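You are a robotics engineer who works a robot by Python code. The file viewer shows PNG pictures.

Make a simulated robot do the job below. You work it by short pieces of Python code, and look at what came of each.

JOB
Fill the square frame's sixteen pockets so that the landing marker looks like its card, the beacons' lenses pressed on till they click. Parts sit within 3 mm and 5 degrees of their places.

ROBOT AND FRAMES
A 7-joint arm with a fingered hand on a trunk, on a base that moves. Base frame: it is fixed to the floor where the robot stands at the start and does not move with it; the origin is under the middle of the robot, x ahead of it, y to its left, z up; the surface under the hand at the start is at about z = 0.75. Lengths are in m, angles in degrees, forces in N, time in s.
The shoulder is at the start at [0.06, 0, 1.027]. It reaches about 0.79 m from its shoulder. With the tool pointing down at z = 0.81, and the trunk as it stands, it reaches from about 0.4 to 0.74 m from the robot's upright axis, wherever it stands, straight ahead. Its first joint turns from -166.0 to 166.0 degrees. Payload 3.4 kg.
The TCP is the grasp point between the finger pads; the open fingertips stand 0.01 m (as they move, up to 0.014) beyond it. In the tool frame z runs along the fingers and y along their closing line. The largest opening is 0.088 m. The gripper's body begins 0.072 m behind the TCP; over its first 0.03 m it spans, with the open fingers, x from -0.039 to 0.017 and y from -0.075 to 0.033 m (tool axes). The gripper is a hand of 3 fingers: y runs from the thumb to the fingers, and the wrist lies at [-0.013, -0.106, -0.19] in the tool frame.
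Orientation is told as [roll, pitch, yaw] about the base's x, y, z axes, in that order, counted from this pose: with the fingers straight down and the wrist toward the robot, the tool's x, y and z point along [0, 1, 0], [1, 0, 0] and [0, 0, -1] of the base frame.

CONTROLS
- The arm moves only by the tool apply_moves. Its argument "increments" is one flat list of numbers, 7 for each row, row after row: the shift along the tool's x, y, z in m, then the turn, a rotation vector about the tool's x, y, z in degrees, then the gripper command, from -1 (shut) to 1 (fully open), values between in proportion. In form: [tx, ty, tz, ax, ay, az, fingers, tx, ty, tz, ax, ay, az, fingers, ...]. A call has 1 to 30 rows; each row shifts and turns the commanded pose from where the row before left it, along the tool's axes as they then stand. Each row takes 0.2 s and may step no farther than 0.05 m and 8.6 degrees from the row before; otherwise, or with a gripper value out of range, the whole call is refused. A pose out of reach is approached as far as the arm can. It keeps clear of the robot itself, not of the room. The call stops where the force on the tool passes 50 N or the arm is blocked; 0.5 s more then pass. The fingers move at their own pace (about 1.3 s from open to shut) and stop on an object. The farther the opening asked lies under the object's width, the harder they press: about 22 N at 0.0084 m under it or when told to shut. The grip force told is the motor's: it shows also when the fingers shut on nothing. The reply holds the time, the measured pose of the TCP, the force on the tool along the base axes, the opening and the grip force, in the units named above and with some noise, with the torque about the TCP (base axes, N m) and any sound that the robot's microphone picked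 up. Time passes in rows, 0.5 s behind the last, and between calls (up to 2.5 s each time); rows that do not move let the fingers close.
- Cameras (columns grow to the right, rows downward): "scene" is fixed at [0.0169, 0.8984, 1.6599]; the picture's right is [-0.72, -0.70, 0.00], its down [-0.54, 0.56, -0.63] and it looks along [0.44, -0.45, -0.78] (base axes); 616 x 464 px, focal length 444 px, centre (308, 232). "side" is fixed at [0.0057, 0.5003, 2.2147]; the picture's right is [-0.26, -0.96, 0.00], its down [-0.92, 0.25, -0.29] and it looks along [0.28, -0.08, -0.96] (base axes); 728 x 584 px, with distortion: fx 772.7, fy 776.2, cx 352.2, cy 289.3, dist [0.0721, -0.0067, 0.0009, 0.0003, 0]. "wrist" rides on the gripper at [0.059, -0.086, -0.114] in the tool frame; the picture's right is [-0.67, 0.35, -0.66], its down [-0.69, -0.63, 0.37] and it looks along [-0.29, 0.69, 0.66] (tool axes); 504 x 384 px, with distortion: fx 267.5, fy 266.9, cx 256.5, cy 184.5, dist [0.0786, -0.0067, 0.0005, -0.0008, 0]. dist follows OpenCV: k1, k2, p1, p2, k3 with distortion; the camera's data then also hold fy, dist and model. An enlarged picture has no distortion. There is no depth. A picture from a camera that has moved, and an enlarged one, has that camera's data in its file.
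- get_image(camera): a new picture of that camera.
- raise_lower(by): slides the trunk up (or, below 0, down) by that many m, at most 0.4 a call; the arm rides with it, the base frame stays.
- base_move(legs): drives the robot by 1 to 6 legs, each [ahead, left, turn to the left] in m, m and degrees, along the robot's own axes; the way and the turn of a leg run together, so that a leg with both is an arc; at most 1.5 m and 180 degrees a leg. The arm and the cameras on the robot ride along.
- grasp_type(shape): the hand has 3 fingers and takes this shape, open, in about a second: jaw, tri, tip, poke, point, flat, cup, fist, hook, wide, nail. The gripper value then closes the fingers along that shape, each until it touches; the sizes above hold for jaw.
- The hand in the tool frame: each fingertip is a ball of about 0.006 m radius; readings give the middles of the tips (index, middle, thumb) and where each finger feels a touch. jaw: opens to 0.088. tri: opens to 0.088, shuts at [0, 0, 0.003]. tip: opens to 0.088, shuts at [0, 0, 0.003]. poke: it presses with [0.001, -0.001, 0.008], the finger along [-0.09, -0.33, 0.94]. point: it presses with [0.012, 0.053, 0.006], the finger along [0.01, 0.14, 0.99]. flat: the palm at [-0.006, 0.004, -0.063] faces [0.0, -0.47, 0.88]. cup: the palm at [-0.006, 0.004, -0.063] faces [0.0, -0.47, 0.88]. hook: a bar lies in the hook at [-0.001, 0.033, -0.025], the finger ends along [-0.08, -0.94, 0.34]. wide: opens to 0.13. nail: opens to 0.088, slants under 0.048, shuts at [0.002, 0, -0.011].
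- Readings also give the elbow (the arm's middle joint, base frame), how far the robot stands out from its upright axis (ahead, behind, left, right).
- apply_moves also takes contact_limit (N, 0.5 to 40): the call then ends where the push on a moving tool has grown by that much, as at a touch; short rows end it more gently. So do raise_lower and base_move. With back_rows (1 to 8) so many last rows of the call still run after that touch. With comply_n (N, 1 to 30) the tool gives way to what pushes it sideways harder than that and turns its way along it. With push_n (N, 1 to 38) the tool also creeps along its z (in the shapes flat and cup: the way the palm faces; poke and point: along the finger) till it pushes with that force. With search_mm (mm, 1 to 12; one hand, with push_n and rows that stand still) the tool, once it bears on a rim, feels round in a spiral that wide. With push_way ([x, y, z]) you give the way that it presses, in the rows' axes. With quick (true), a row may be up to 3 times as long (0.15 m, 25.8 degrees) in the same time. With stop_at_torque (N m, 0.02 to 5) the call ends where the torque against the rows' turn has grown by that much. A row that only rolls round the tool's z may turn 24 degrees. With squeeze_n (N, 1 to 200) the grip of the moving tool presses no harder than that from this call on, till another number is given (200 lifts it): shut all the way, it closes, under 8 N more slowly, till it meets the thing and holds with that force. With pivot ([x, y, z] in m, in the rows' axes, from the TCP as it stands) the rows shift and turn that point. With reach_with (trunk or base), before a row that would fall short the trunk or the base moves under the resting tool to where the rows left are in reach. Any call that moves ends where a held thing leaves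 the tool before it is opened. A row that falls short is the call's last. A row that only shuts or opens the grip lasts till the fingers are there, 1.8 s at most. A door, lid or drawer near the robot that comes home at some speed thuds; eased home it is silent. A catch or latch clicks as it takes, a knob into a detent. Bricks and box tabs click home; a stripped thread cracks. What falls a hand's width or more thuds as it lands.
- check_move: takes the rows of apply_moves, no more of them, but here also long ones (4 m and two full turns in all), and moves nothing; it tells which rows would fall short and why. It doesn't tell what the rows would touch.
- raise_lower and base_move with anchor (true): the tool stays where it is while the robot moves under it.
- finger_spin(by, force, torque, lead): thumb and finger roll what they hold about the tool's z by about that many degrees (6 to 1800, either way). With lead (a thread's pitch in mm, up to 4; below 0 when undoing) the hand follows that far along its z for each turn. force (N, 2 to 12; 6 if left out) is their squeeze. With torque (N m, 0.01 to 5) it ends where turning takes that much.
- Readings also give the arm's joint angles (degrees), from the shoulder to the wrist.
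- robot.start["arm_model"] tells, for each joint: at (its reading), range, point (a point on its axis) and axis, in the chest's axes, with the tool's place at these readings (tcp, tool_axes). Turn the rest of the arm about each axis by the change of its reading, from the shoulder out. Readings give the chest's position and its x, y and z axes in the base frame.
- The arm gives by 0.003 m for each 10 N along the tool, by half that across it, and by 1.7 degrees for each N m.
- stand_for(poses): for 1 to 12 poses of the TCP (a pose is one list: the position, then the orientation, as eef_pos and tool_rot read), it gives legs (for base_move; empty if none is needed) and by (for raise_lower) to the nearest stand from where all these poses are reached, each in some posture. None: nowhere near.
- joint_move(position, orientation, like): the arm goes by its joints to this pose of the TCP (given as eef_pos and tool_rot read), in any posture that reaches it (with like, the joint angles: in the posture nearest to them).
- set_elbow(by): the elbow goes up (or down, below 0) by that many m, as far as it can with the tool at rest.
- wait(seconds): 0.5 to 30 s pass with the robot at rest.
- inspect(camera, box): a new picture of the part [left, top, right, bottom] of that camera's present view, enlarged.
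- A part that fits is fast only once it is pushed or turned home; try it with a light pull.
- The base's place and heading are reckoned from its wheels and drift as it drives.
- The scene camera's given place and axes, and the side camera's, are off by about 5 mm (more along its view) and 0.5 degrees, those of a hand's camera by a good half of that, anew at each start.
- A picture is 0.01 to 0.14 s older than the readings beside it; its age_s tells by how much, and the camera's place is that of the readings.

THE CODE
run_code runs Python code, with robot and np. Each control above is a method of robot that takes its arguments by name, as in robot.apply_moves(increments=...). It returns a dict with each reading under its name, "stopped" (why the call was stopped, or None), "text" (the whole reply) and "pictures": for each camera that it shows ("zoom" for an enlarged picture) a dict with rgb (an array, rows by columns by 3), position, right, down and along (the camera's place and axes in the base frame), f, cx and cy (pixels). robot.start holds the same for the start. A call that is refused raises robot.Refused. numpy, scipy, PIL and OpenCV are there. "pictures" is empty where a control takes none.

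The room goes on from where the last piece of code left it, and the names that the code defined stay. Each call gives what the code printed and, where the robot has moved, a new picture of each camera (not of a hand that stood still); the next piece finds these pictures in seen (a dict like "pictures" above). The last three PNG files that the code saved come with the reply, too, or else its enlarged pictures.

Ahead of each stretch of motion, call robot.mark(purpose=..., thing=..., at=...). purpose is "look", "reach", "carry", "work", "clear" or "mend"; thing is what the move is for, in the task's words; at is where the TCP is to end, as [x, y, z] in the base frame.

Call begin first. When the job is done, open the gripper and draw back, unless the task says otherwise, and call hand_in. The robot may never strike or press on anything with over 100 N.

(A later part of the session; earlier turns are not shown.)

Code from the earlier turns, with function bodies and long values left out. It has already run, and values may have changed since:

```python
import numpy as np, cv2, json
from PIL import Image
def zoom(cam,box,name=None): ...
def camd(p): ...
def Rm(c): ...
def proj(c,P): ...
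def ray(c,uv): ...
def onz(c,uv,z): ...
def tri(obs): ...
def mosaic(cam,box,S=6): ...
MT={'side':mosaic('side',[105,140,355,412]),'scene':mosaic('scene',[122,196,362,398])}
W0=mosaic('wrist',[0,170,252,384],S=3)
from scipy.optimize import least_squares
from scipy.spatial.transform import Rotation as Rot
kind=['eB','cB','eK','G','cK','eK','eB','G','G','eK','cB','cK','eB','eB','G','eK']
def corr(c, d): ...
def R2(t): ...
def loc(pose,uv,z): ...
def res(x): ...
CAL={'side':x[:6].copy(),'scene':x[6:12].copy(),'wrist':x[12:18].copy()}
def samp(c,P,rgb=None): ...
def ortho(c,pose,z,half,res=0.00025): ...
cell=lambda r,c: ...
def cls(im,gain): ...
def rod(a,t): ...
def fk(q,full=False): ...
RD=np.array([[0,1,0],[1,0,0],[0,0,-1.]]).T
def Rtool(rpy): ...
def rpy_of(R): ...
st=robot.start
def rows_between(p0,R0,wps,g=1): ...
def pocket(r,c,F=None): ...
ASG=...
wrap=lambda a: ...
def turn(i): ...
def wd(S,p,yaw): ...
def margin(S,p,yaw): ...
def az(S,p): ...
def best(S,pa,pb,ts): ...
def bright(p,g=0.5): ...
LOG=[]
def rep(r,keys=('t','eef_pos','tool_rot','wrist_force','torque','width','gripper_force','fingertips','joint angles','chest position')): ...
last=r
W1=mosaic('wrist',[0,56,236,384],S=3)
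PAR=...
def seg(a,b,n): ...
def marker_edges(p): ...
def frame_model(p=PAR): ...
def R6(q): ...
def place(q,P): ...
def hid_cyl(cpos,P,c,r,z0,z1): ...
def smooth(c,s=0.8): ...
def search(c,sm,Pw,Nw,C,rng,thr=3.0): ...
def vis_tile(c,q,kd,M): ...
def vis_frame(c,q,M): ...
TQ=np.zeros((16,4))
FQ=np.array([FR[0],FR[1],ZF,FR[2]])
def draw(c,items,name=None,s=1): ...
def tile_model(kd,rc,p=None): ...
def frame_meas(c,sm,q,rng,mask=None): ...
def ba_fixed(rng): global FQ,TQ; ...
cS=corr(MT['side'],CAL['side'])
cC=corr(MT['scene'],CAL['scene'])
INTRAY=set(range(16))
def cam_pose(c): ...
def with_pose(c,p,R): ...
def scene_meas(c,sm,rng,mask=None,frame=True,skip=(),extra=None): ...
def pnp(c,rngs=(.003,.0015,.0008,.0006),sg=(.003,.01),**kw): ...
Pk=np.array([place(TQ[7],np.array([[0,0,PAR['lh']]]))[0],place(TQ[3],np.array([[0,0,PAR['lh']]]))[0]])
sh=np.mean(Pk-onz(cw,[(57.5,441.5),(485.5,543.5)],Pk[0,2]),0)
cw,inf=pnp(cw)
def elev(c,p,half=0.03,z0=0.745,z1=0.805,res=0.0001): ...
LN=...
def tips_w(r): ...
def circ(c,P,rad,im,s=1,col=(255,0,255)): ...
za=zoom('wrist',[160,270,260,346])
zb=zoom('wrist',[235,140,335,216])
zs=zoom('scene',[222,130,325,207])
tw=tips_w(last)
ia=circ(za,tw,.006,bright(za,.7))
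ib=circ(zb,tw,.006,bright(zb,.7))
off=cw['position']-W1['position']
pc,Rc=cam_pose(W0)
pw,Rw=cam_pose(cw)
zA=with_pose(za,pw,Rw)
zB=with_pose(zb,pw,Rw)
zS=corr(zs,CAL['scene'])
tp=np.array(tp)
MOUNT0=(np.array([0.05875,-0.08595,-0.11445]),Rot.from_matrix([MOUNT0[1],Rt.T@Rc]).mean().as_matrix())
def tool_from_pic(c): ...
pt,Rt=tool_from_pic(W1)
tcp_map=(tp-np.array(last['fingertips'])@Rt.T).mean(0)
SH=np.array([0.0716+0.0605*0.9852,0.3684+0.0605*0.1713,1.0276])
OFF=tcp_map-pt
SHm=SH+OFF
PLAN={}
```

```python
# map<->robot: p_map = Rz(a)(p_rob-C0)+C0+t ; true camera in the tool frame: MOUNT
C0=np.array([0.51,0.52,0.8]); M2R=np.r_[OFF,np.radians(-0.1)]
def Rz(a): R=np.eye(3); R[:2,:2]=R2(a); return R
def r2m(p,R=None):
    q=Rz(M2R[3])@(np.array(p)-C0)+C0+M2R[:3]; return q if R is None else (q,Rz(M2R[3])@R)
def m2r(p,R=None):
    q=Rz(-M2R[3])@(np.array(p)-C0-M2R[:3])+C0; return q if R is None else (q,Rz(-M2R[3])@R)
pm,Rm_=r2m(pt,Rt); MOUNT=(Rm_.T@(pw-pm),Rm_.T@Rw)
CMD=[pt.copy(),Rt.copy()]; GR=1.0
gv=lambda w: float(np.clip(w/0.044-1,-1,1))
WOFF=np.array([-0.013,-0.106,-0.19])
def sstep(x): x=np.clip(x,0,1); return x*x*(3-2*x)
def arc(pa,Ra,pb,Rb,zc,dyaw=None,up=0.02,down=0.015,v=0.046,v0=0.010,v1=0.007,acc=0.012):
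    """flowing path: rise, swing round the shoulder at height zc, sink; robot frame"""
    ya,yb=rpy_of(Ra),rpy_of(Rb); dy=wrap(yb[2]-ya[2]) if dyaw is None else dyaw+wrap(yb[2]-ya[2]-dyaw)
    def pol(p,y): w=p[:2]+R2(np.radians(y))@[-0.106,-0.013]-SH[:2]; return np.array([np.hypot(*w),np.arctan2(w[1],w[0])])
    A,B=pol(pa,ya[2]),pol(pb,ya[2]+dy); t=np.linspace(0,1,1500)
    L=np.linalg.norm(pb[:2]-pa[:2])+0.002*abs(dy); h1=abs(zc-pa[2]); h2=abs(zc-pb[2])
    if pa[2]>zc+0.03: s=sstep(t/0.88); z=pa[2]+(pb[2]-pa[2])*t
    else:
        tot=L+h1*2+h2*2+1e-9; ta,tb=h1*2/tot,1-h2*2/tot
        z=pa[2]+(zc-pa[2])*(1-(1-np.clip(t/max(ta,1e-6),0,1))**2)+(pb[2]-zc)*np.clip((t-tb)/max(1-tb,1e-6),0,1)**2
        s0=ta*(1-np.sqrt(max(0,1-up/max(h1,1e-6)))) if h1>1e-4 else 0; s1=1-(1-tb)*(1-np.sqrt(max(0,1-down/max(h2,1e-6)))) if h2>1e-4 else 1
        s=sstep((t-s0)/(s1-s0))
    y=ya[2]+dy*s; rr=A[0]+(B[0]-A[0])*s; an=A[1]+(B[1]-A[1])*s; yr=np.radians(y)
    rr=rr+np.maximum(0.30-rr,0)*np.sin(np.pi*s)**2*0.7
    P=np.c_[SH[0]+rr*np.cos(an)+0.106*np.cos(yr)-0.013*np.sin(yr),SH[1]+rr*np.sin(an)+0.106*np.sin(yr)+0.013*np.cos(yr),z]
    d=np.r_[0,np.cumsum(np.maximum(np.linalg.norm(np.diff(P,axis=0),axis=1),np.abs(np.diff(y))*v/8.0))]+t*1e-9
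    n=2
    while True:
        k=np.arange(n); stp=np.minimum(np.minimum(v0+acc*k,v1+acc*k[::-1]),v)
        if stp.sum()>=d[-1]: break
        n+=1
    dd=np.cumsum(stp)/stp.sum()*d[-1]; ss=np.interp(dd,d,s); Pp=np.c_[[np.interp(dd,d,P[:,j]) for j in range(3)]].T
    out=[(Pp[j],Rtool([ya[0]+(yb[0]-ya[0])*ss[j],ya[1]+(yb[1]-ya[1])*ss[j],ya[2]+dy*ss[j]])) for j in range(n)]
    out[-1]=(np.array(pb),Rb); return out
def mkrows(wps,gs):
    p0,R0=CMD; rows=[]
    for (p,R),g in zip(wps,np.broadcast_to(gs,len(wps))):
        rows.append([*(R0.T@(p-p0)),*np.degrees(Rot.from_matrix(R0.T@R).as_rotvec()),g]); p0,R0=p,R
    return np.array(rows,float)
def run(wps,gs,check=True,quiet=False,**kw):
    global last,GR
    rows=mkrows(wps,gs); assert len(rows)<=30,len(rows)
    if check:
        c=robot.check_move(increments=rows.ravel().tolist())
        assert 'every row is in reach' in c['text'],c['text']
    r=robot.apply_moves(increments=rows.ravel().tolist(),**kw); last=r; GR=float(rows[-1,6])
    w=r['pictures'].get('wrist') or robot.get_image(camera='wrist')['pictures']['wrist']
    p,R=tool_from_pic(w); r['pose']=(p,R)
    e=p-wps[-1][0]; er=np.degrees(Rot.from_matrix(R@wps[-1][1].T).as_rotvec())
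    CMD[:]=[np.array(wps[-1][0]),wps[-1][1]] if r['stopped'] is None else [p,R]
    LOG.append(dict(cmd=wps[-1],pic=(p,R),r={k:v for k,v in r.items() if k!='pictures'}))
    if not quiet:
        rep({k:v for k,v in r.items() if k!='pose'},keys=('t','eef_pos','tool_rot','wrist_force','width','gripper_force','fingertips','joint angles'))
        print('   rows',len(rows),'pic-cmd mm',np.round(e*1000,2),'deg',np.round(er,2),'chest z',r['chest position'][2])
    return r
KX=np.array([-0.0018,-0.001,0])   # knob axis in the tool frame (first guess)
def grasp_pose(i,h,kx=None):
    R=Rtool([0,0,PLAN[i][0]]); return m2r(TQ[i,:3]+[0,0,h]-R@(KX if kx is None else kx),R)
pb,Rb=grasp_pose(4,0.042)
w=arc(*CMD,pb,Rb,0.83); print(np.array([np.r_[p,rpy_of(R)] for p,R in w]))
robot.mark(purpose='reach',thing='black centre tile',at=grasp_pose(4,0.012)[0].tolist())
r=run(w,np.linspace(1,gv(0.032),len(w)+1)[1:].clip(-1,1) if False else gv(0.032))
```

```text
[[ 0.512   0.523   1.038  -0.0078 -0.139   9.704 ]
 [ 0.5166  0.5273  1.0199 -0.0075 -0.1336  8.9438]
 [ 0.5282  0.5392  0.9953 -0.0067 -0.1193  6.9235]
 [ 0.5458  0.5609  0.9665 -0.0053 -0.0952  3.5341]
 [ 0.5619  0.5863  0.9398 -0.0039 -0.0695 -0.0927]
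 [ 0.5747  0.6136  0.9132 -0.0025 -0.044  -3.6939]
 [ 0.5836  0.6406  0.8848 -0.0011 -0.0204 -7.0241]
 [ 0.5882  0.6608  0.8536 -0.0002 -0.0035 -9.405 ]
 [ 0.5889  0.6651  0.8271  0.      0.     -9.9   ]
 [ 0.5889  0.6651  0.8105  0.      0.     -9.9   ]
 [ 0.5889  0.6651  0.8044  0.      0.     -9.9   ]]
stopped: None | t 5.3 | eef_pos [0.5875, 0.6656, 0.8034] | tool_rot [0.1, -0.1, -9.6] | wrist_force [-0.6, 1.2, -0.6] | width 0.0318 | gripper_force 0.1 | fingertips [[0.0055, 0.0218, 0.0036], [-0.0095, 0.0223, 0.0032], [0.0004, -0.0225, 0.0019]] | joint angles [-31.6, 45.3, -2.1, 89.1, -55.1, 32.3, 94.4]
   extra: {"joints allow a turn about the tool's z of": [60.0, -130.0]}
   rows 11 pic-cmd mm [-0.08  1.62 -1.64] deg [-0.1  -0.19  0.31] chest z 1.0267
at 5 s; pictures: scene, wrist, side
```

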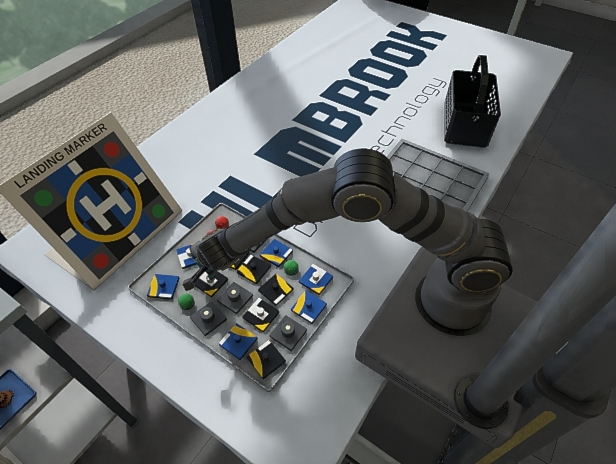

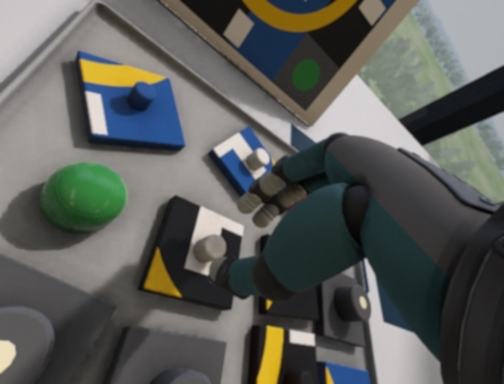

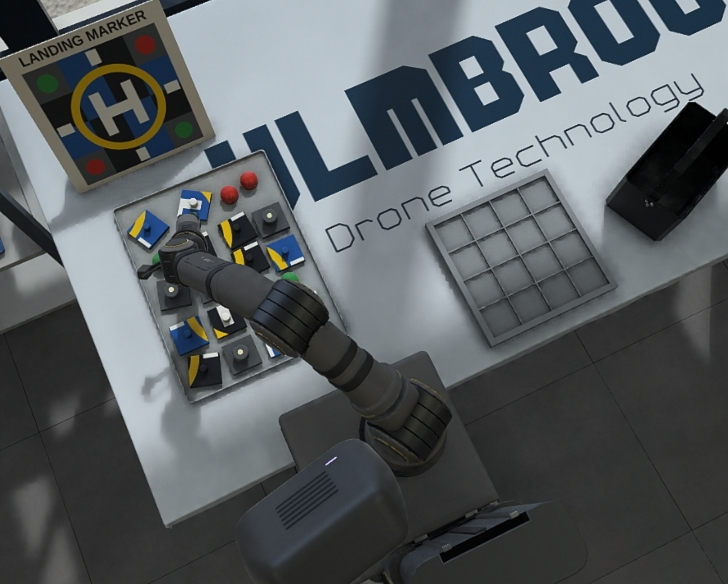

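```python
WB=robot.start['pictures']['wrist']
HPOLY=np.array([(203,262),(222,232),(226,205),(243,182),(272,158),(300,140),(340,126),(400,143),(520,195),(520,400),(430,400),(398,312),(365,270),(330,284),(275,302),(235,304),(208,287)],float)
def hand_mask(c,poly=None):
    poly=HPOLY if poly is None else poly
    K=np.array([[WB['f'],0,WB['cx']],[0,WB['fy'],WB['cy']],[0,0,1]]); n=cv2.undistortPoints(poly.reshape(-1,1,2),K,WB['dist']).reshape(-1,2)
    m=np.zeros(c['rgb'].shape[:2],np.uint8); cv2.fillPoly(m,[np.int32(n*c['f']+[c['cx'],c['cy']])],1)
    m|=cv2.dilate((c['rgb'].max(2)==0).astype(np.uint8),np.ones((9,9),np.uint8)); return m>0
def wrist_guess(c):
    p,R=r2m(*tool_from_pic(c)); return with_pose(c,p+R@MOUNT[0],R@MOUNT[1])
def tool_of(cw):
    pc,Rc=cam_pose(cw); R=Rc@MOUNT[1].T; return pc-R@MOUNT[0],R
HE=[dict(cam=cam_pose(cw),pic=tool_from_pic(W1),eef=(np.array([0.512,0.5224,1.0467]),Rtool([0,-0.2,9.8])),cmd=None)]
def wlook(box=(20,10,400,384),S=3):
    W=mosaic('wrist',list(box),S=S); smooth(W); return W
W=wlook(); g=wrist_guess(W); cw,inf=pnp(g,mask=hand_mask(W)); print(inf)
p,R=tool_of(cw); pr,Rr=m2r(p,R); print('vision',pr,rpy_of(Rr),'cmd',CMD[0],rpy_of(CMD[1]),'pic',tool_from_pic(W)[0],rpy_of(tool_from_pic(W)[1]), 'first pic',last['pose'][0])
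HE.append(dict(cam=cam_pose(cw),pic=tool_from_pic(W),eef=(np.array(last['eef_pos']),Rtool(last['tool_rot'])),cmd=tuple(CMD)))
im=draw(cw,[(place(TQ[i],tile_model(kind[i],ASG[i])[0]),(255,0,255)) for i in range(16)])
Image.fromarray(circ(cw,p+np.array(last['fingertips'])@R.T,.006,im,col=(0,255,0))).save('a.png')
```

```text
{'n': 465, 'inl': 434, 'med': 0.27, 'd': array([ 0.0027,  0.0024,  0.001 ,  0.0011, -0.0025,  0.0045])}
vision [0.5884 0.6635 0.8027] [ 0.221  -0.2273 -9.6685] cmd [0.5889 0.6651 0.8044] [ 0.   0.  -9.9] pic [0.5888 0.6667 0.8027] [-0.0698 -0.208  -9.5877] first pic [0.5888 0.6667 0.8027]
at 5 s; pictures: a.png
```

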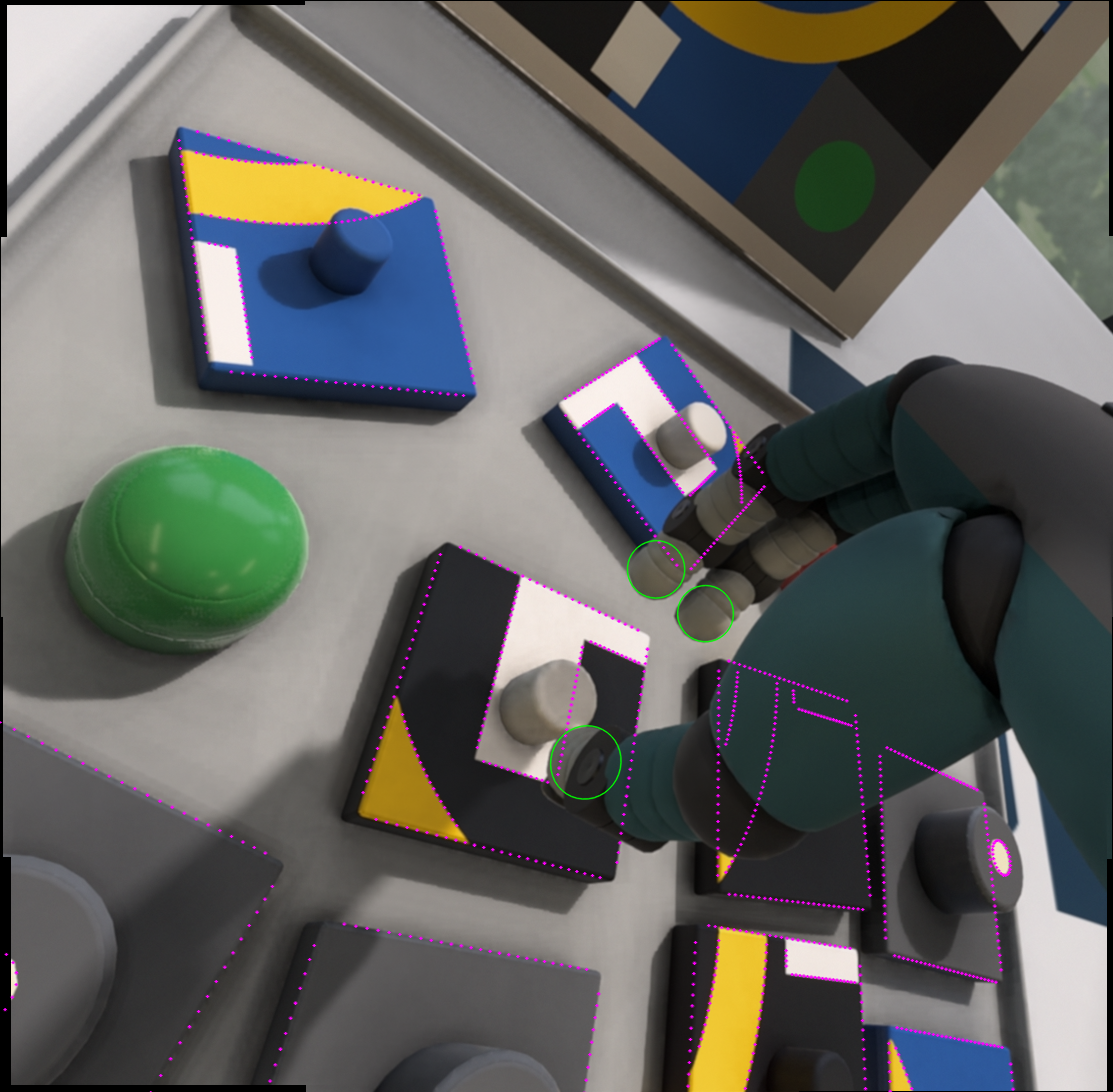

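```python
def line(pa,Ra,pb,Rb,fr):
    rv=Rot.from_matrix(Rb@Ra.T).as_rotvec()
    return [(pa+(pb-pa)*f,Rot.from_rotvec(rv*f).as_matrix()@Ra) for f in fr]
pg,Rg=grasp_pose(4,0.0125); d=pg-pr
tgt=CMD[0]+d
w=[(CMD[0]+d*[fx,fx,fz],CMD[1]) for fx,fz in ((.7,.35),(1,.75),(1,1))]; w.append(w[-1]); w.append(w[-1])
r=run(w,[GR,GR,GR,GR,-1],squeeze_n=12); print(r['text'])
W=wlook(); g=wrist_guess(W); cw,inf=pnp(g,mask=hand_mask(W),skip=(4,)); print(inf)
p,R=tool_of(cw); pr,Rr=m2r(p,R); print('vision',pr,rpy_of(Rr),'cmd',CMD[0],rpy_of(CMD[1]),'aim',pg)
HE.append(dict(cam=cam_pose(cw),pic=tool_from_pic(W),eef=(np.array(last['eef_pos']),Rtool(last['tool_rot'])),cmd=tuple(CMD)))
im=draw(cw,[(place(TQ[i],tile_model(kind[i],ASG[i])[0]),(255,0,255)) for i in range(16)])
Image.fromarray(circ(cw,p+np.array(last['fingertips'])@R.T,.006,im,col=(0,255,0))).save('a.png')
```

```text
stopped: None | t 9.1 | eef_pos [0.5887, 0.6661, 0.7777] | tool_rot [0.1, -0.2, -9.6] | wrist_force [0.8, -0.3, 0.7] | width 0.007 | gripper_force 8.9 | fingertips [[0.0049, 0.0037, 0.0028], [-0.0102, 0.0096, 0.0029], [0.0, -0.0116, 0.002]] | joint angles [-32.9, 49.4, -4.0, 87.6, -56.6, 30.1, 97.6]
   extra: {'mean force': [-0.07, 0.09, 0.1], 'touch': [[0.0012, 0.0021, 0.0029], [-0.0088, 0.0066, 0.0031], [-0.001, -0.0071, 0.0024]], "joints allow a turn about the tool's z of": [60.0, -50.0]}
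   rows 5 pic-cmd mm [ 1.79 -0.68  0.65] deg [-0.03 -0.21  0.21] chest z 1.0267
t: 9.1
eef_pos: [0.5887, 0.6661, 0.7777]
tool_rot: [0.1, -0.2, -9.6]
wrist_force: [0.8, -0.3, 0.7]
mean force: [-0.07, 0.09, 0.1]
torque: [0.0, -0.02, -0.01]
width: 0.007
gripper_force: 8.9
shape: jaw
fingertips: [[0.0049, 0.0037, 0.0028], [-0.0102, 0.0096, 0.0029], [0.0, -0.0116, 0.002]]
touch: [[0.0012, 0.0021, 0.0029], [-0.0088, 0.0066, 0.0031], [-0.001, -0.0071, 0.0024]]
joint angles: [-32.9, 49.4, -4.0, 87.6, -56.6, 30.1, 97.6]
elbow: [0.2959, 0.5264, 1.1709]
joints allow a turn about the tool's z of: [60.0, -50.0]
trunk travel left (down, up): [-0.5, 0.09]
robot x, y, heading: [0.0742, 0.3675, 9.7]
stands out: [0.6, 0.25, 0.315, 0.258]
chest position: [0.0731, 0.3696, 1.0267]
chest axes: [[0.9852, 0.1713, 0.0], [-0.1713, 0.9852, -0.001], [-0.0002, 0.001, 1.0]]
{'n': 378, 'inl': 343, 'med': 0.33, 'd': array([ 0.0004,  0.0025,  0.0003,  0.0016, -0.002 ,  0.0024])}
vision [0.5898 0.6646 0.7761] [ 0.2041 -0.234  -9.6834] cmd [0.5895 0.6667 0.7765] [ 0.   0.  -9.9] aim [0.5889 0.6651 0.7749]
at 9 s; pictures: scene, wrist, side, a.png
```

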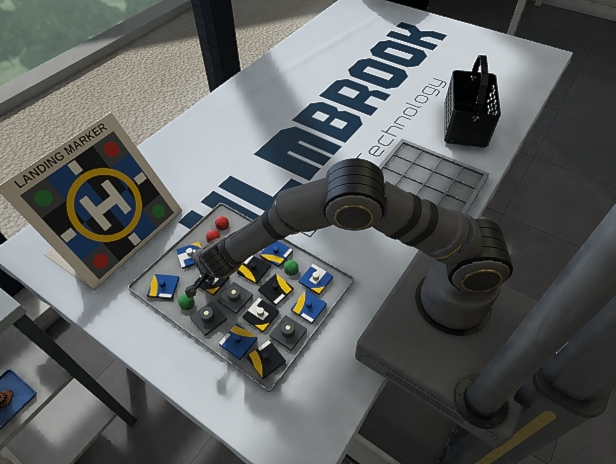

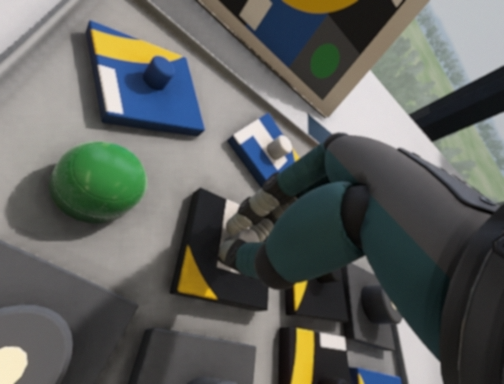

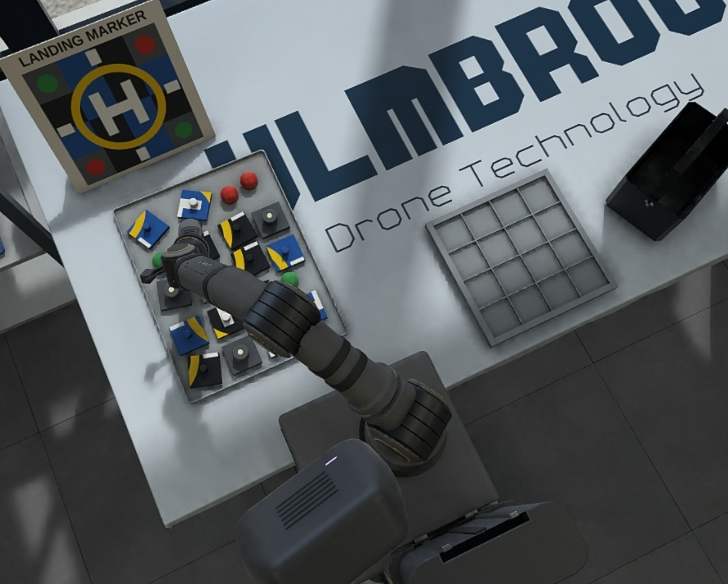

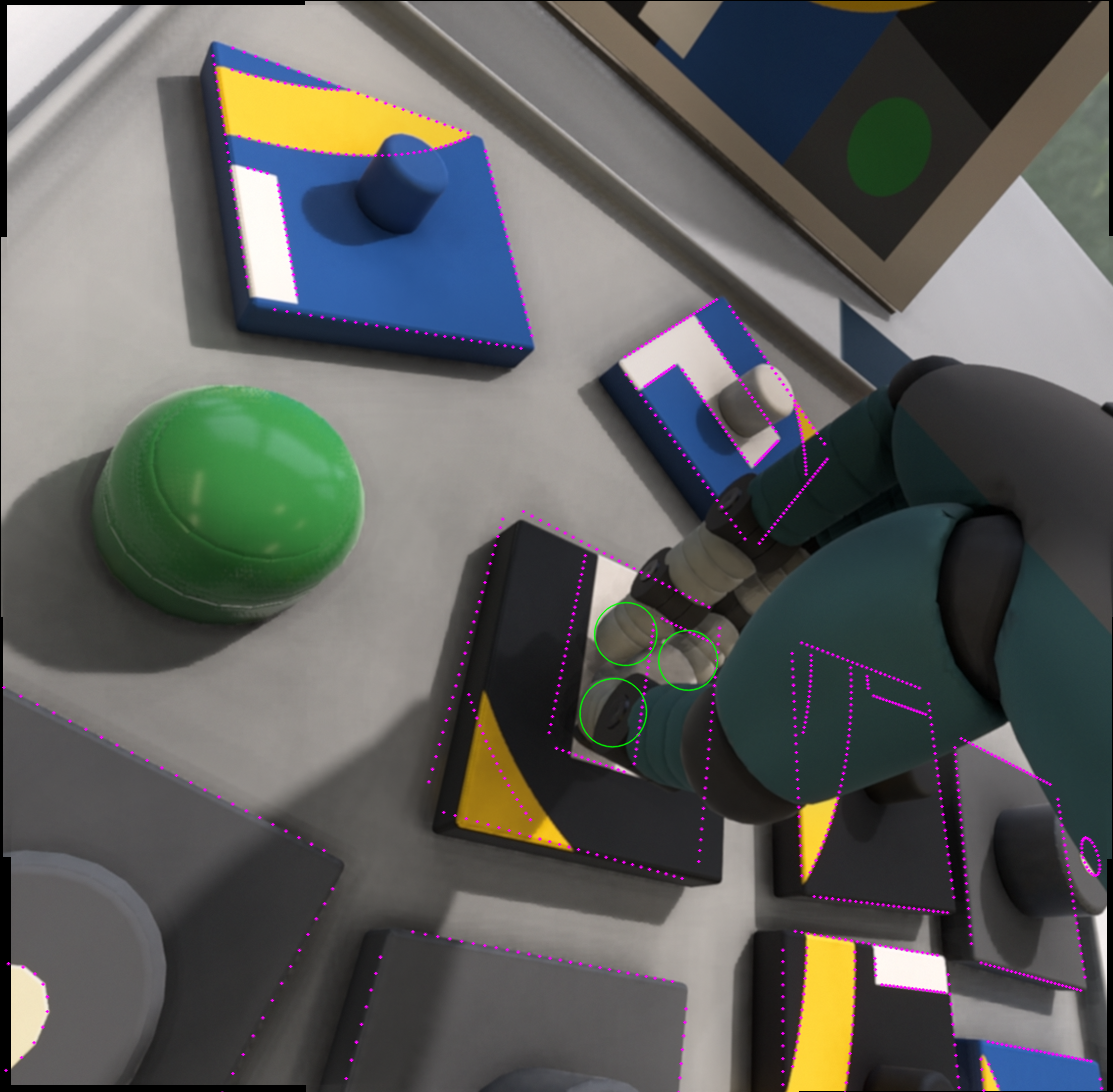

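```python
def fit_tile(cams,kd,rc,q0,rngs=(.004,.002,.001,.0006),sg=(.01,.01,.002,.1,.02,.02),masks=None,qp=None):
    q=np.r_[q0,0,0][:6].astype(float) if len(q0)==4 else np.array(q0,float); qp=q.copy() if qp is None else qp; M=tile_model(kd,rc); sg=np.array(sg)
    for rng in rngs:
        ob=[]
        for j,c in enumerate(cams):
            Pw=place(q,M[0]); u,n,sc,ok=search(c,smooth(c),Pw,M[1]@R6(q).T,M[2],rng); ok&=vis_tile(c,q,kd,M)
            if masks and masks[j] is not None:
                m=masks[j]; uv=np.clip(proj(c,Pw),0,[m.shape[1]-1,m.shape[0]-1]).astype(int); ok&=~m[uv[:,1],uv[:,0]]
            ob.append((c,M[0][ok],u[ok],n[ok],np.median(sc)))
        f=lambda q: np.concatenate([((proj(c,place(q,P))-u)*n).sum(1) for c,P,u,n,_ in ob if len(P)]+[(q-qp)/sg*.3])
        s=least_squares(f,q,x_scale=[.001]*3+[.02]*3,loss='cauchy',f_scale=max(.4,rng*ob[0][4]*.25)); q=s.x
    e=np.abs(s.fun[:-6]); sd_=np.sqrt(np.diag(np.linalg.inv(s.jac.T@s.jac)))*.3
    return q,dict(n=[len(o[1]) for o in ob],inl=int((e<.7).sum()),med=round(float(np.median(e)),2),sd=np.round(np.r_[sd_[:3]*1000,np.degrees(sd_[3:])],2))
HPOLY2=np.array([(212,262),(216,222),(224,208),(243,182),(272,158),(300,140),(340,126),(400,143),(520,195),(520,400),(430,400),(398,312),(365,268),(330,278),(278,293),(255,287),(232,277)],float)
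def inhand(q,p,R): return R.T@(q[:3]-p),R.T@R6(q)
def show_ih(ih): 
    return np.round(ih[0]*1000,2),np.round(Rot.from_matrix(RD@ih[1]).as_euler('zyx',degrees=True),2)
q0=np.r_[p+R@[-0.0054,-0.0005,0],TQ[4,3]]; q0[2]=TQ[4,2]
q,inf=fit_tile([cw],kind[4],ASG[4],q0,masks=[hand_mask(W,HPOLY2)]); print(inf,q[:3]-TQ[4,:3],np.degrees(q[3:]-[TQ[4,3],0,0])); print(show_ih(inhand(q,p,R)))
W=wlook(); cw=with_pose(W,*cam_pose(cw)); cw,inf=pnp(cw,mask=hand_mask(W),skip=(4,),rngs=(.001,.0006)); p,R=tool_of(cw); print(m2r(p),inf)
q,inf=fit_tile([cw],kind[4],ASG[4],q,masks=[hand_mask(W,HPOLY2)],qp=np.r_[q0,0,0]); print(inf,q[:3]-TQ[4,:3],np.degrees(q[3:]-[TQ[4,3],0,0])); print(show_ih(inhand(q,p,R)))
z=zoom('wrist',[160,170,330,320]); zc_=with_pose(z,*cam_pose(cw))
draw(zc_,[(place(q,tile_model(kind[4],ASG[4])[0]),(255,0,255))],'a.png',2)
z=zoom('scene',[170,235,273,312],'b.png')
```

```text
{'n': [33], 'inl': 32, 'med': 0.08, 'sd': array([0.17, 0.14, 0.23, 0.49, 0.4 , 0.36])} [ 0.0003 -0.0045  0.0004] [ 2.4954 -0.3779  1.1715]
(array([-5.89, -0.99, 13.34]), array([21.85,  1.32, -0.78]))
[0.5898 0.6646 0.7761] {'n': 374, 'inl': 340, 'med': 0.32, 'd': array([-0.    ,  0.    , -0.    ,  0.0001,  0.0001,  0.    ])}
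{'n': [32], 'inl': 32, 'med': 0.06, 'sd': array([0.17, 0.13, 0.23, 0.47, 0.39, 0.34])} [ 0.0003 -0.0045  0.0004] [ 2.2034 -0.5933  1.3484]
(array([-5.86, -0.97, 13.36]), array([21.56,  1.47, -1.02]))
at 9 s; pictures: a.png, b.png
```

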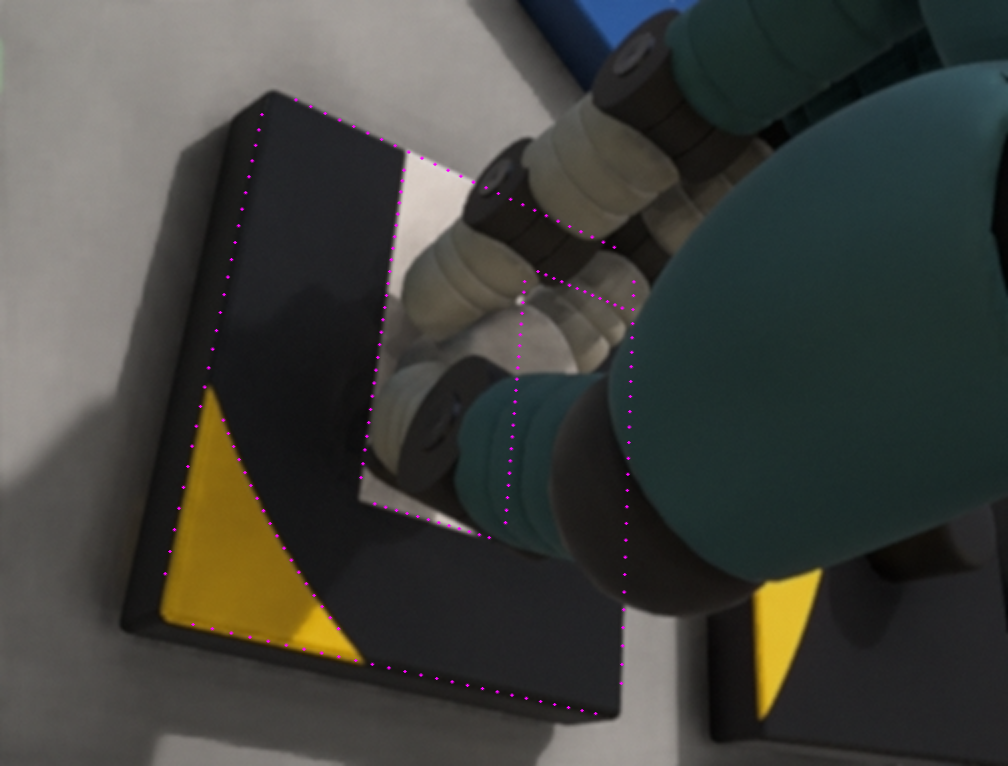

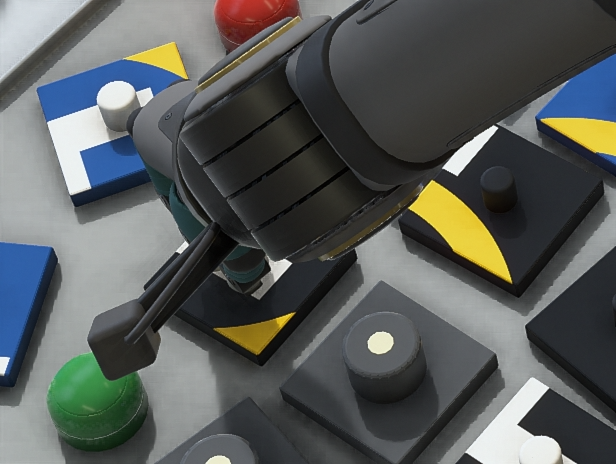

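```python
PAR['th']=0.010; ER=0.001
def tile_pts(c,q,kd,rc):
    """local points, inward normals, contrast, class for this camera; rounded edges as silhouettes"""
    P,N,C,K=tile_model(kd,rc); cl=R6(q).T@(c['position']-np.array(q[:3]))
    o=K==1; Po,No=P[o].copy(),N[o]; Po[:,:2]+=No[:,:2]*(PAR['s']-(0.030-ER))
    a=((cl-Po)*No).sum(1); th=np.arctan2(np.abs(a),cl[2]); far=a>0
    Po[:,2]=np.where(far,-.0002-ER+ER*np.sin(th),-.0002-PAR['th']+ER-ER*np.sin(th)); Po[:,:2]-=No[:,:2]*(ER*np.cos(th))[:,None]
    P=P.copy(); K=K.copy(); P[o]=Po; K[o]=np.where(far,1,6)
    r,h=(PAR['pr'],PAR['ph']) if kd=='G' else (PAR['kr'],PAR['kh'])
    ok=(K==2)|(K==6)|~hid_cyl(cl,P,np.zeros(2),r+.0015,1e-4,h+.001)
    return P[ok],N[ok],C[ok],K[ok]
# thickness from the fixed cameras
for it in range(2):
    es=[]
    for c,m in ((cC,MT['scene']),):
        for i in range(16):
            P,N,C,K=tile_pts(c,TQ[i],kind[i],ASG[i]); k=K==6; Pw=place(TQ[i],P[k]); u,n,sc,ok=search(c,smooth(m),Pw,N[k]@R6(TQ[i]).T,C[k],.002)
            dz=((proj(c,Pw+[0,0,-1e-4])-proj(c,Pw))*n).sum(1)/1e-4; e=((u-proj(c,Pw))*n).sum(1)/dz; g=ok&(np.abs(dz)>700); es.append(np.median(e[g]))
    print(np.round(np.array(es)*1000,2)); PAR['th']+=float(np.median(es))
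print(PAR['th'])
def fit_tile(cams,kd,rc,q0,rngs=(.004,.002,.001,.0006),sg=(.01,.01,.002,.1,.02,.02),masks=None,qp=None,bottom=True):
    q=np.r_[q0,0,0][:6].astype(float) if len(q0)==4 else np.array(q0,float); qp=q.copy() if qp is None else qp; sg=np.array(sg)
    for rng in rngs:
        ob=[]
        for j,c in enumerate(cams):
            P,N,C,K=tile_pts(c,q,kd,rc)
            Pw=place(q,P); u,n,sc,ok=search(c,smooth(c),Pw,N@R6(q).T,C,rng)
            if not bottom: ok&=K!=6
            if masks and masks[j] is not None:
                m=masks[j]; uv=np.clip(proj(c,Pw),0,[m.shape[1]-1,m.shape[0]-1]).astype(int); ok&=~m[uv[:,1],uv[:,0]]
            ob.append((c,P[ok],u[ok],n[ok],np.median(sc)))
        f=lambda q: np.concatenate([((proj(c,place(q,P))-u)*n).sum(1) for c,P,u,n,_ in ob if len(P)]+[(q-qp)/sg*.3])
        s=least_squares(f,q,x_scale=[.001]*3+[.02]*3,loss='cauchy',f_scale=max(.4,rng*ob[0][4]*.25)); q=s.x
    e=np.abs(s.fun[:-6]); sd_=np.sqrt(np.diag(np.linalg.inv(s.jac.T@s.jac)))*.3
    return q,dict(n=[len(o[1]) for o in ob],inl=int((e<.7).sum()),med=round(float(np.median(e)),2),sd=np.round(np.r_[sd_[:3]*1000,np.degrees(sd_[3:])],2))
q,inf=fit_tile([cw],kind[4],ASG[4],q,rngs=(.0015,.001,.0006),masks=[hand_mask(W,HPOLY2)],qp=np.r_[q0,0,0]); print(inf,q[:3]-TQ[4,:3],np.degrees(q[3:]-[TQ[4,3],0,0])); IH=inhand(q,p,R); print(show_ih(IH))
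draw(zc_,[(place(q,tile_pts(zc_,q,kind[4],ASG[4])[0]),(255,0,255))],'a.png',2);
```

```text
[-0.42 -0.44 -0.46 -0.67 -0.57 -0.3  -0.56 -0.57 -0.65 -0.68 -0.37 -0.64 -0.49 -0.43 -0.33 -0.46]
[ 0.06  0.03 -0.01 -0.2  -0.1   0.16 -0.12 -0.09 -0.15 -0.23  0.13 -0.15 -0.03  0.06  0.11  0.01]
0.009506645247615426
{'n': [85], 'inl': 84, 'med': 0.09, 'sd': array([0.02, 0.03, 0.05, 0.04, 0.06, 0.06])} [ 0.0001 -0.0045  0.0005] [ 2.3946 -0.1622  1.314 ]
(array([-5.94, -1.14, 13.23]), array([21.75,  1.51, -0.58]))
at 9 s; pictures: a.png
```

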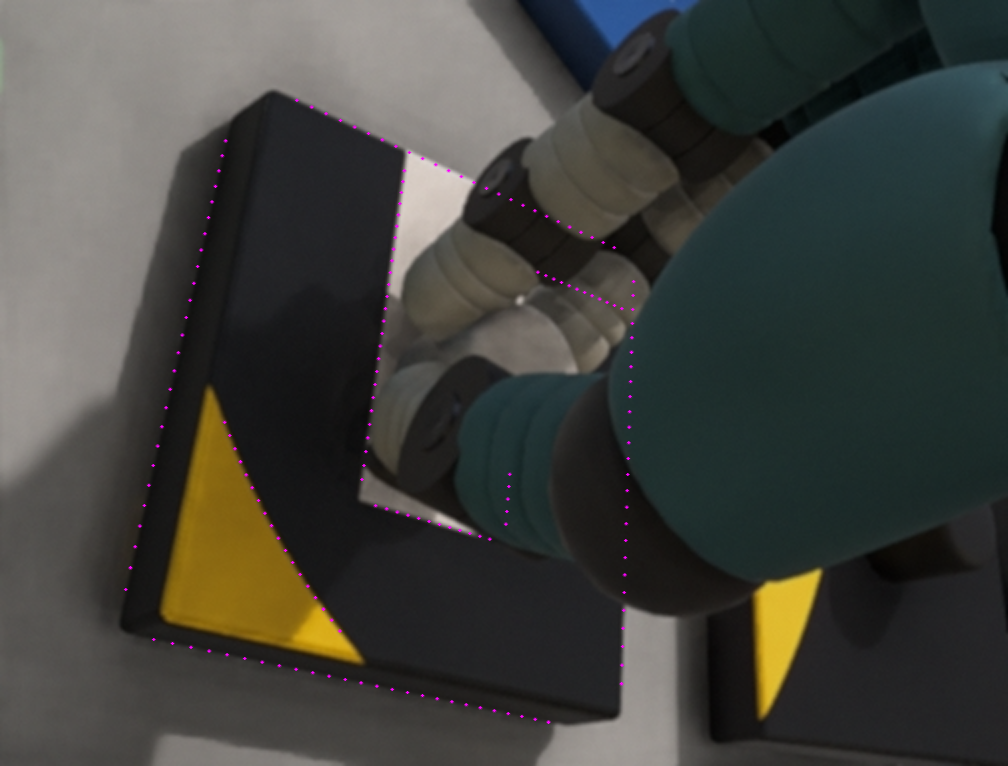

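```python
def pocket_q(rc,z): return np.r_[pocket(*rc,F=FQ[[0,1,3]]),z,FQ[3],0,0]
def tool_for(q,ih):
    R=R6(q)@ih[1].T; return q[:3]-R@ih[0],R
ZH=FQ[2]+PAR['rimh']+0.010+0.006
pb,Rb=m2r(*tool_for(pocket_q(ASG[4],ZH),IH)); print(pb,rpy_of(Rb))
w=arc(*CMD,pb,Rb,0.845,dyaw=PLAN[4][1],up=0.03,down=0.02,v0=0.005); print(np.array([np.r_[p,rpy_of(R)] for p,R in w]))
robot.mark(purpose='carry',thing='black centre tile',at=(pb-[0,0,0.014]).tolist())
r=run(w,-1); INTRAY.discard(4)
```

```text
[0.3766 0.0823 0.7995] [  0.5843  -1.5101 -11.1609]
[[  0.5895   0.6667   0.7814   0.       0.      -9.9   ]
 [  0.5895   0.6667   0.798    0.       0.      -9.9   ]
 [  0.5912   0.6637   0.8258   0.0025  -0.0063  -9.9053]
 [  0.6064   0.635    0.845    0.0251  -0.0648  -9.9541]
 [  0.6239   0.5936   0.845    0.0567  -0.1465 -10.0223]
 [  0.6371   0.5508   0.845    0.0889  -0.2296 -10.0917]
 [  0.6457   0.5068   0.845    0.1216  -0.3141 -10.1623]
 [  0.6497   0.4621   0.845    0.1548  -0.4001 -10.2341]
 [  0.6489   0.4173   0.845    0.1887  -0.4877 -10.3072]
 [  0.6432   0.3728   0.845    0.2233  -0.5769 -10.3818]
 [  0.6325   0.3292   0.845    0.2585  -0.6679 -10.4577]
 [  0.617    0.2872   0.845    0.2944  -0.7608 -10.5353]
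 [  0.5967   0.2472   0.845    0.3311  -0.8557 -10.6145]
 [  0.5717   0.21     0.845    0.3686  -0.9527 -10.6955]
 [  0.5424   0.176    0.845    0.4071  -1.052  -10.7784]
 [  0.5091   0.146    0.845    0.4464  -1.1537 -10.8634]
 [  0.4722   0.1206   0.845    0.4868  -1.2581 -10.9505]
 [  0.4322   0.1003   0.845    0.5283  -1.3654 -11.0401]
 [  0.3927   0.0864   0.845    0.5682  -1.4685 -11.1262]
 [  0.3768   0.0824   0.8248   0.5842  -1.5097 -11.1606]
 [  0.3766   0.0823   0.8063   0.5843  -1.5101 -11.1609]
 [  0.3766   0.0823   0.7995   0.5843  -1.5101 -11.1609]]
stopped: None | t 14.1 | eef_pos [0.3752, 0.0825, 0.8018] | tool_rot [0.5, -1.2, -11.0] | wrist_force [-0.3, -0.1, 0.4] | width 0.0038 | gripper_force 10.3 | fingertips [[0.005, -0.0028, 0.001], [-0.0103, 0.0099, 0.0029], [0.0001, -0.009, 0.0023]] | joint angles [134.4, 51.2, 64.4, 126.3, -49.7, 12.5, -20.0]
   extra: {'touch': [None, [-0.0094, 0.0062, 0.0037], [-0.0024, -0.0068, 0.0022]], "joints allow a turn about the tool's z of": [50.0, -180.0]}
   rows 22 pic-cmd mm [-1.28  0.11  1.41] deg [0.06 0.37 0.32] chest z 1.0258
at 14 s; pictures: scene, wrist, side
```

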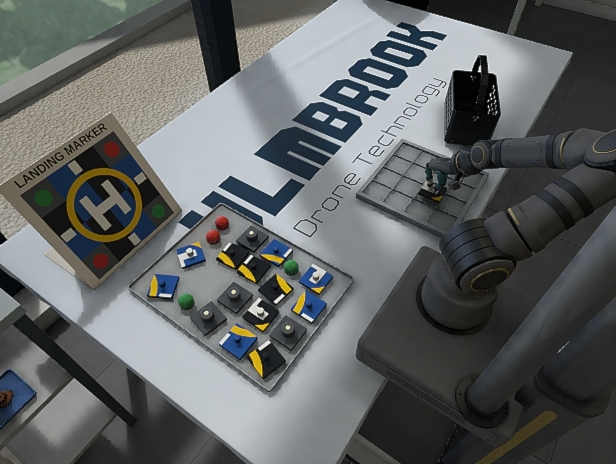

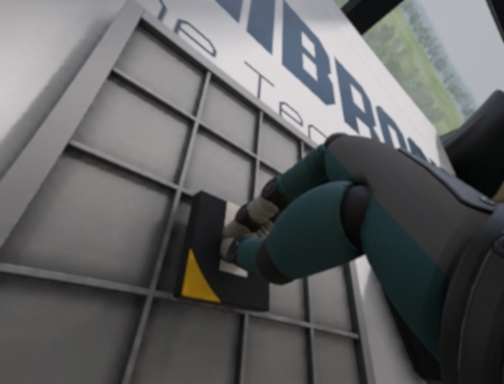

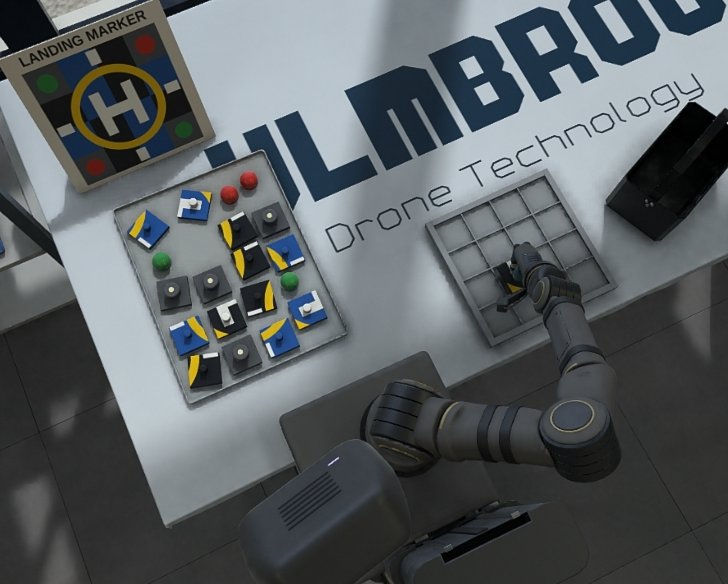

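```python
def tile_occl(q):
    def f(c,Pw):
        R=R6(q); cl=R.T@(c['position']-q[:3]); Pl=(Pw-q[:3])@R; h=np.zeros(len(Pw),bool)
        for z in (0,-.005,-.010):
            t=(z-Pl[:,2])/(cl[2]-Pl[:,2]); X=Pl[:,:2]+(cl[:2]-Pl[:,:2])*t[:,None]; h|=(t>-0.02)&(np.abs(X).max(1)<.033)
        return h
    return f
def fixed_zoom(cam,P,half=None):
    b=corr(robot.start['pictures'][cam],CAL[cam]); u=proj(b,[P])[0]; H,W_=b['rgb'].shape[:2]; w,h=int(np.ceil(W_/6)),int(np.ceil(H/6))
    x0,y0=int(u[0]-w/2),int(u[1]-h/2); return corr(zoom(cam,[x0,y0,x0+w,y0+h]),CAL[cam])
W=wlook(); g=wrist_guess(W); p,R=tool_of(g); q0=np.r_[p+R@IH[0],FQ[3],0,0]
cw,inf=pnp(g,mask=hand_mask(W),extra=tile_occl(q0),rngs=(.002,.001,.0008,.0006)); print(inf)
p,R=tool_of(cw); pr,Rr=m2r(p,R); print('vision',pr,rpy_of(Rr),'cmd',CMD[0],rpy_of(CMD[1]))
q0=np.r_[p+R@(IH[0]+[-.002,0,0]),FQ[3],0,0]
q,inf=fit_tile([cw],kind[4],ASG[4],q0,masks=[hand_mask(W,HPOLY2)],sg=(.01,.01,.002,.1,.05,.05)); print(inf,q[:3]-pocket_q(ASG[4],ZH)[:3],np.degrees(q[3:]-[FQ[3],0,0])); print(show_ih(inhand(q,p,R)))
draw(cw,[(place(q,tile_pts(cw,q,kind[4],ASG[4])[0]),(255,0,255)),(place(FQ,frame_model()[0]),(0,255,0))],'a.png')
zs=fixed_zoom('scene',q[:3]); draw(zs,[(place(q,tile_pts(zs,q,kind[4],ASG[4])[0]),(255,0,255)),(place(FQ,frame_model()[0]),(0,255,0))],'b.png',2);
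```

```text
{'n': 243, 'inl': 224, 'med': 0.1, 'd': array([-0.0005,  0.0012, -0.0021,  0.0007,  0.0017,  0.0044])}
vision [0.3732 0.083  0.8016] [  0.7052  -1.3044 -11.0211] cmd [0.3766 0.0823 0.7995] [  0.5843  -1.5101 -11.1609]
{'n': [83], 'inl': 79, 'med': 0.13, 'sd': array([0.02, 0.03, 0.05, 0.04, 0.07, 0.06])} [-0.0038 -0.0014  0.0011] [1.805  1.6484 0.2904]
(array([-8.02, -1.08, 14.18]), array([23.37,  1.91,  0.86]))
at 14 s; pictures: a.png, b.png
```

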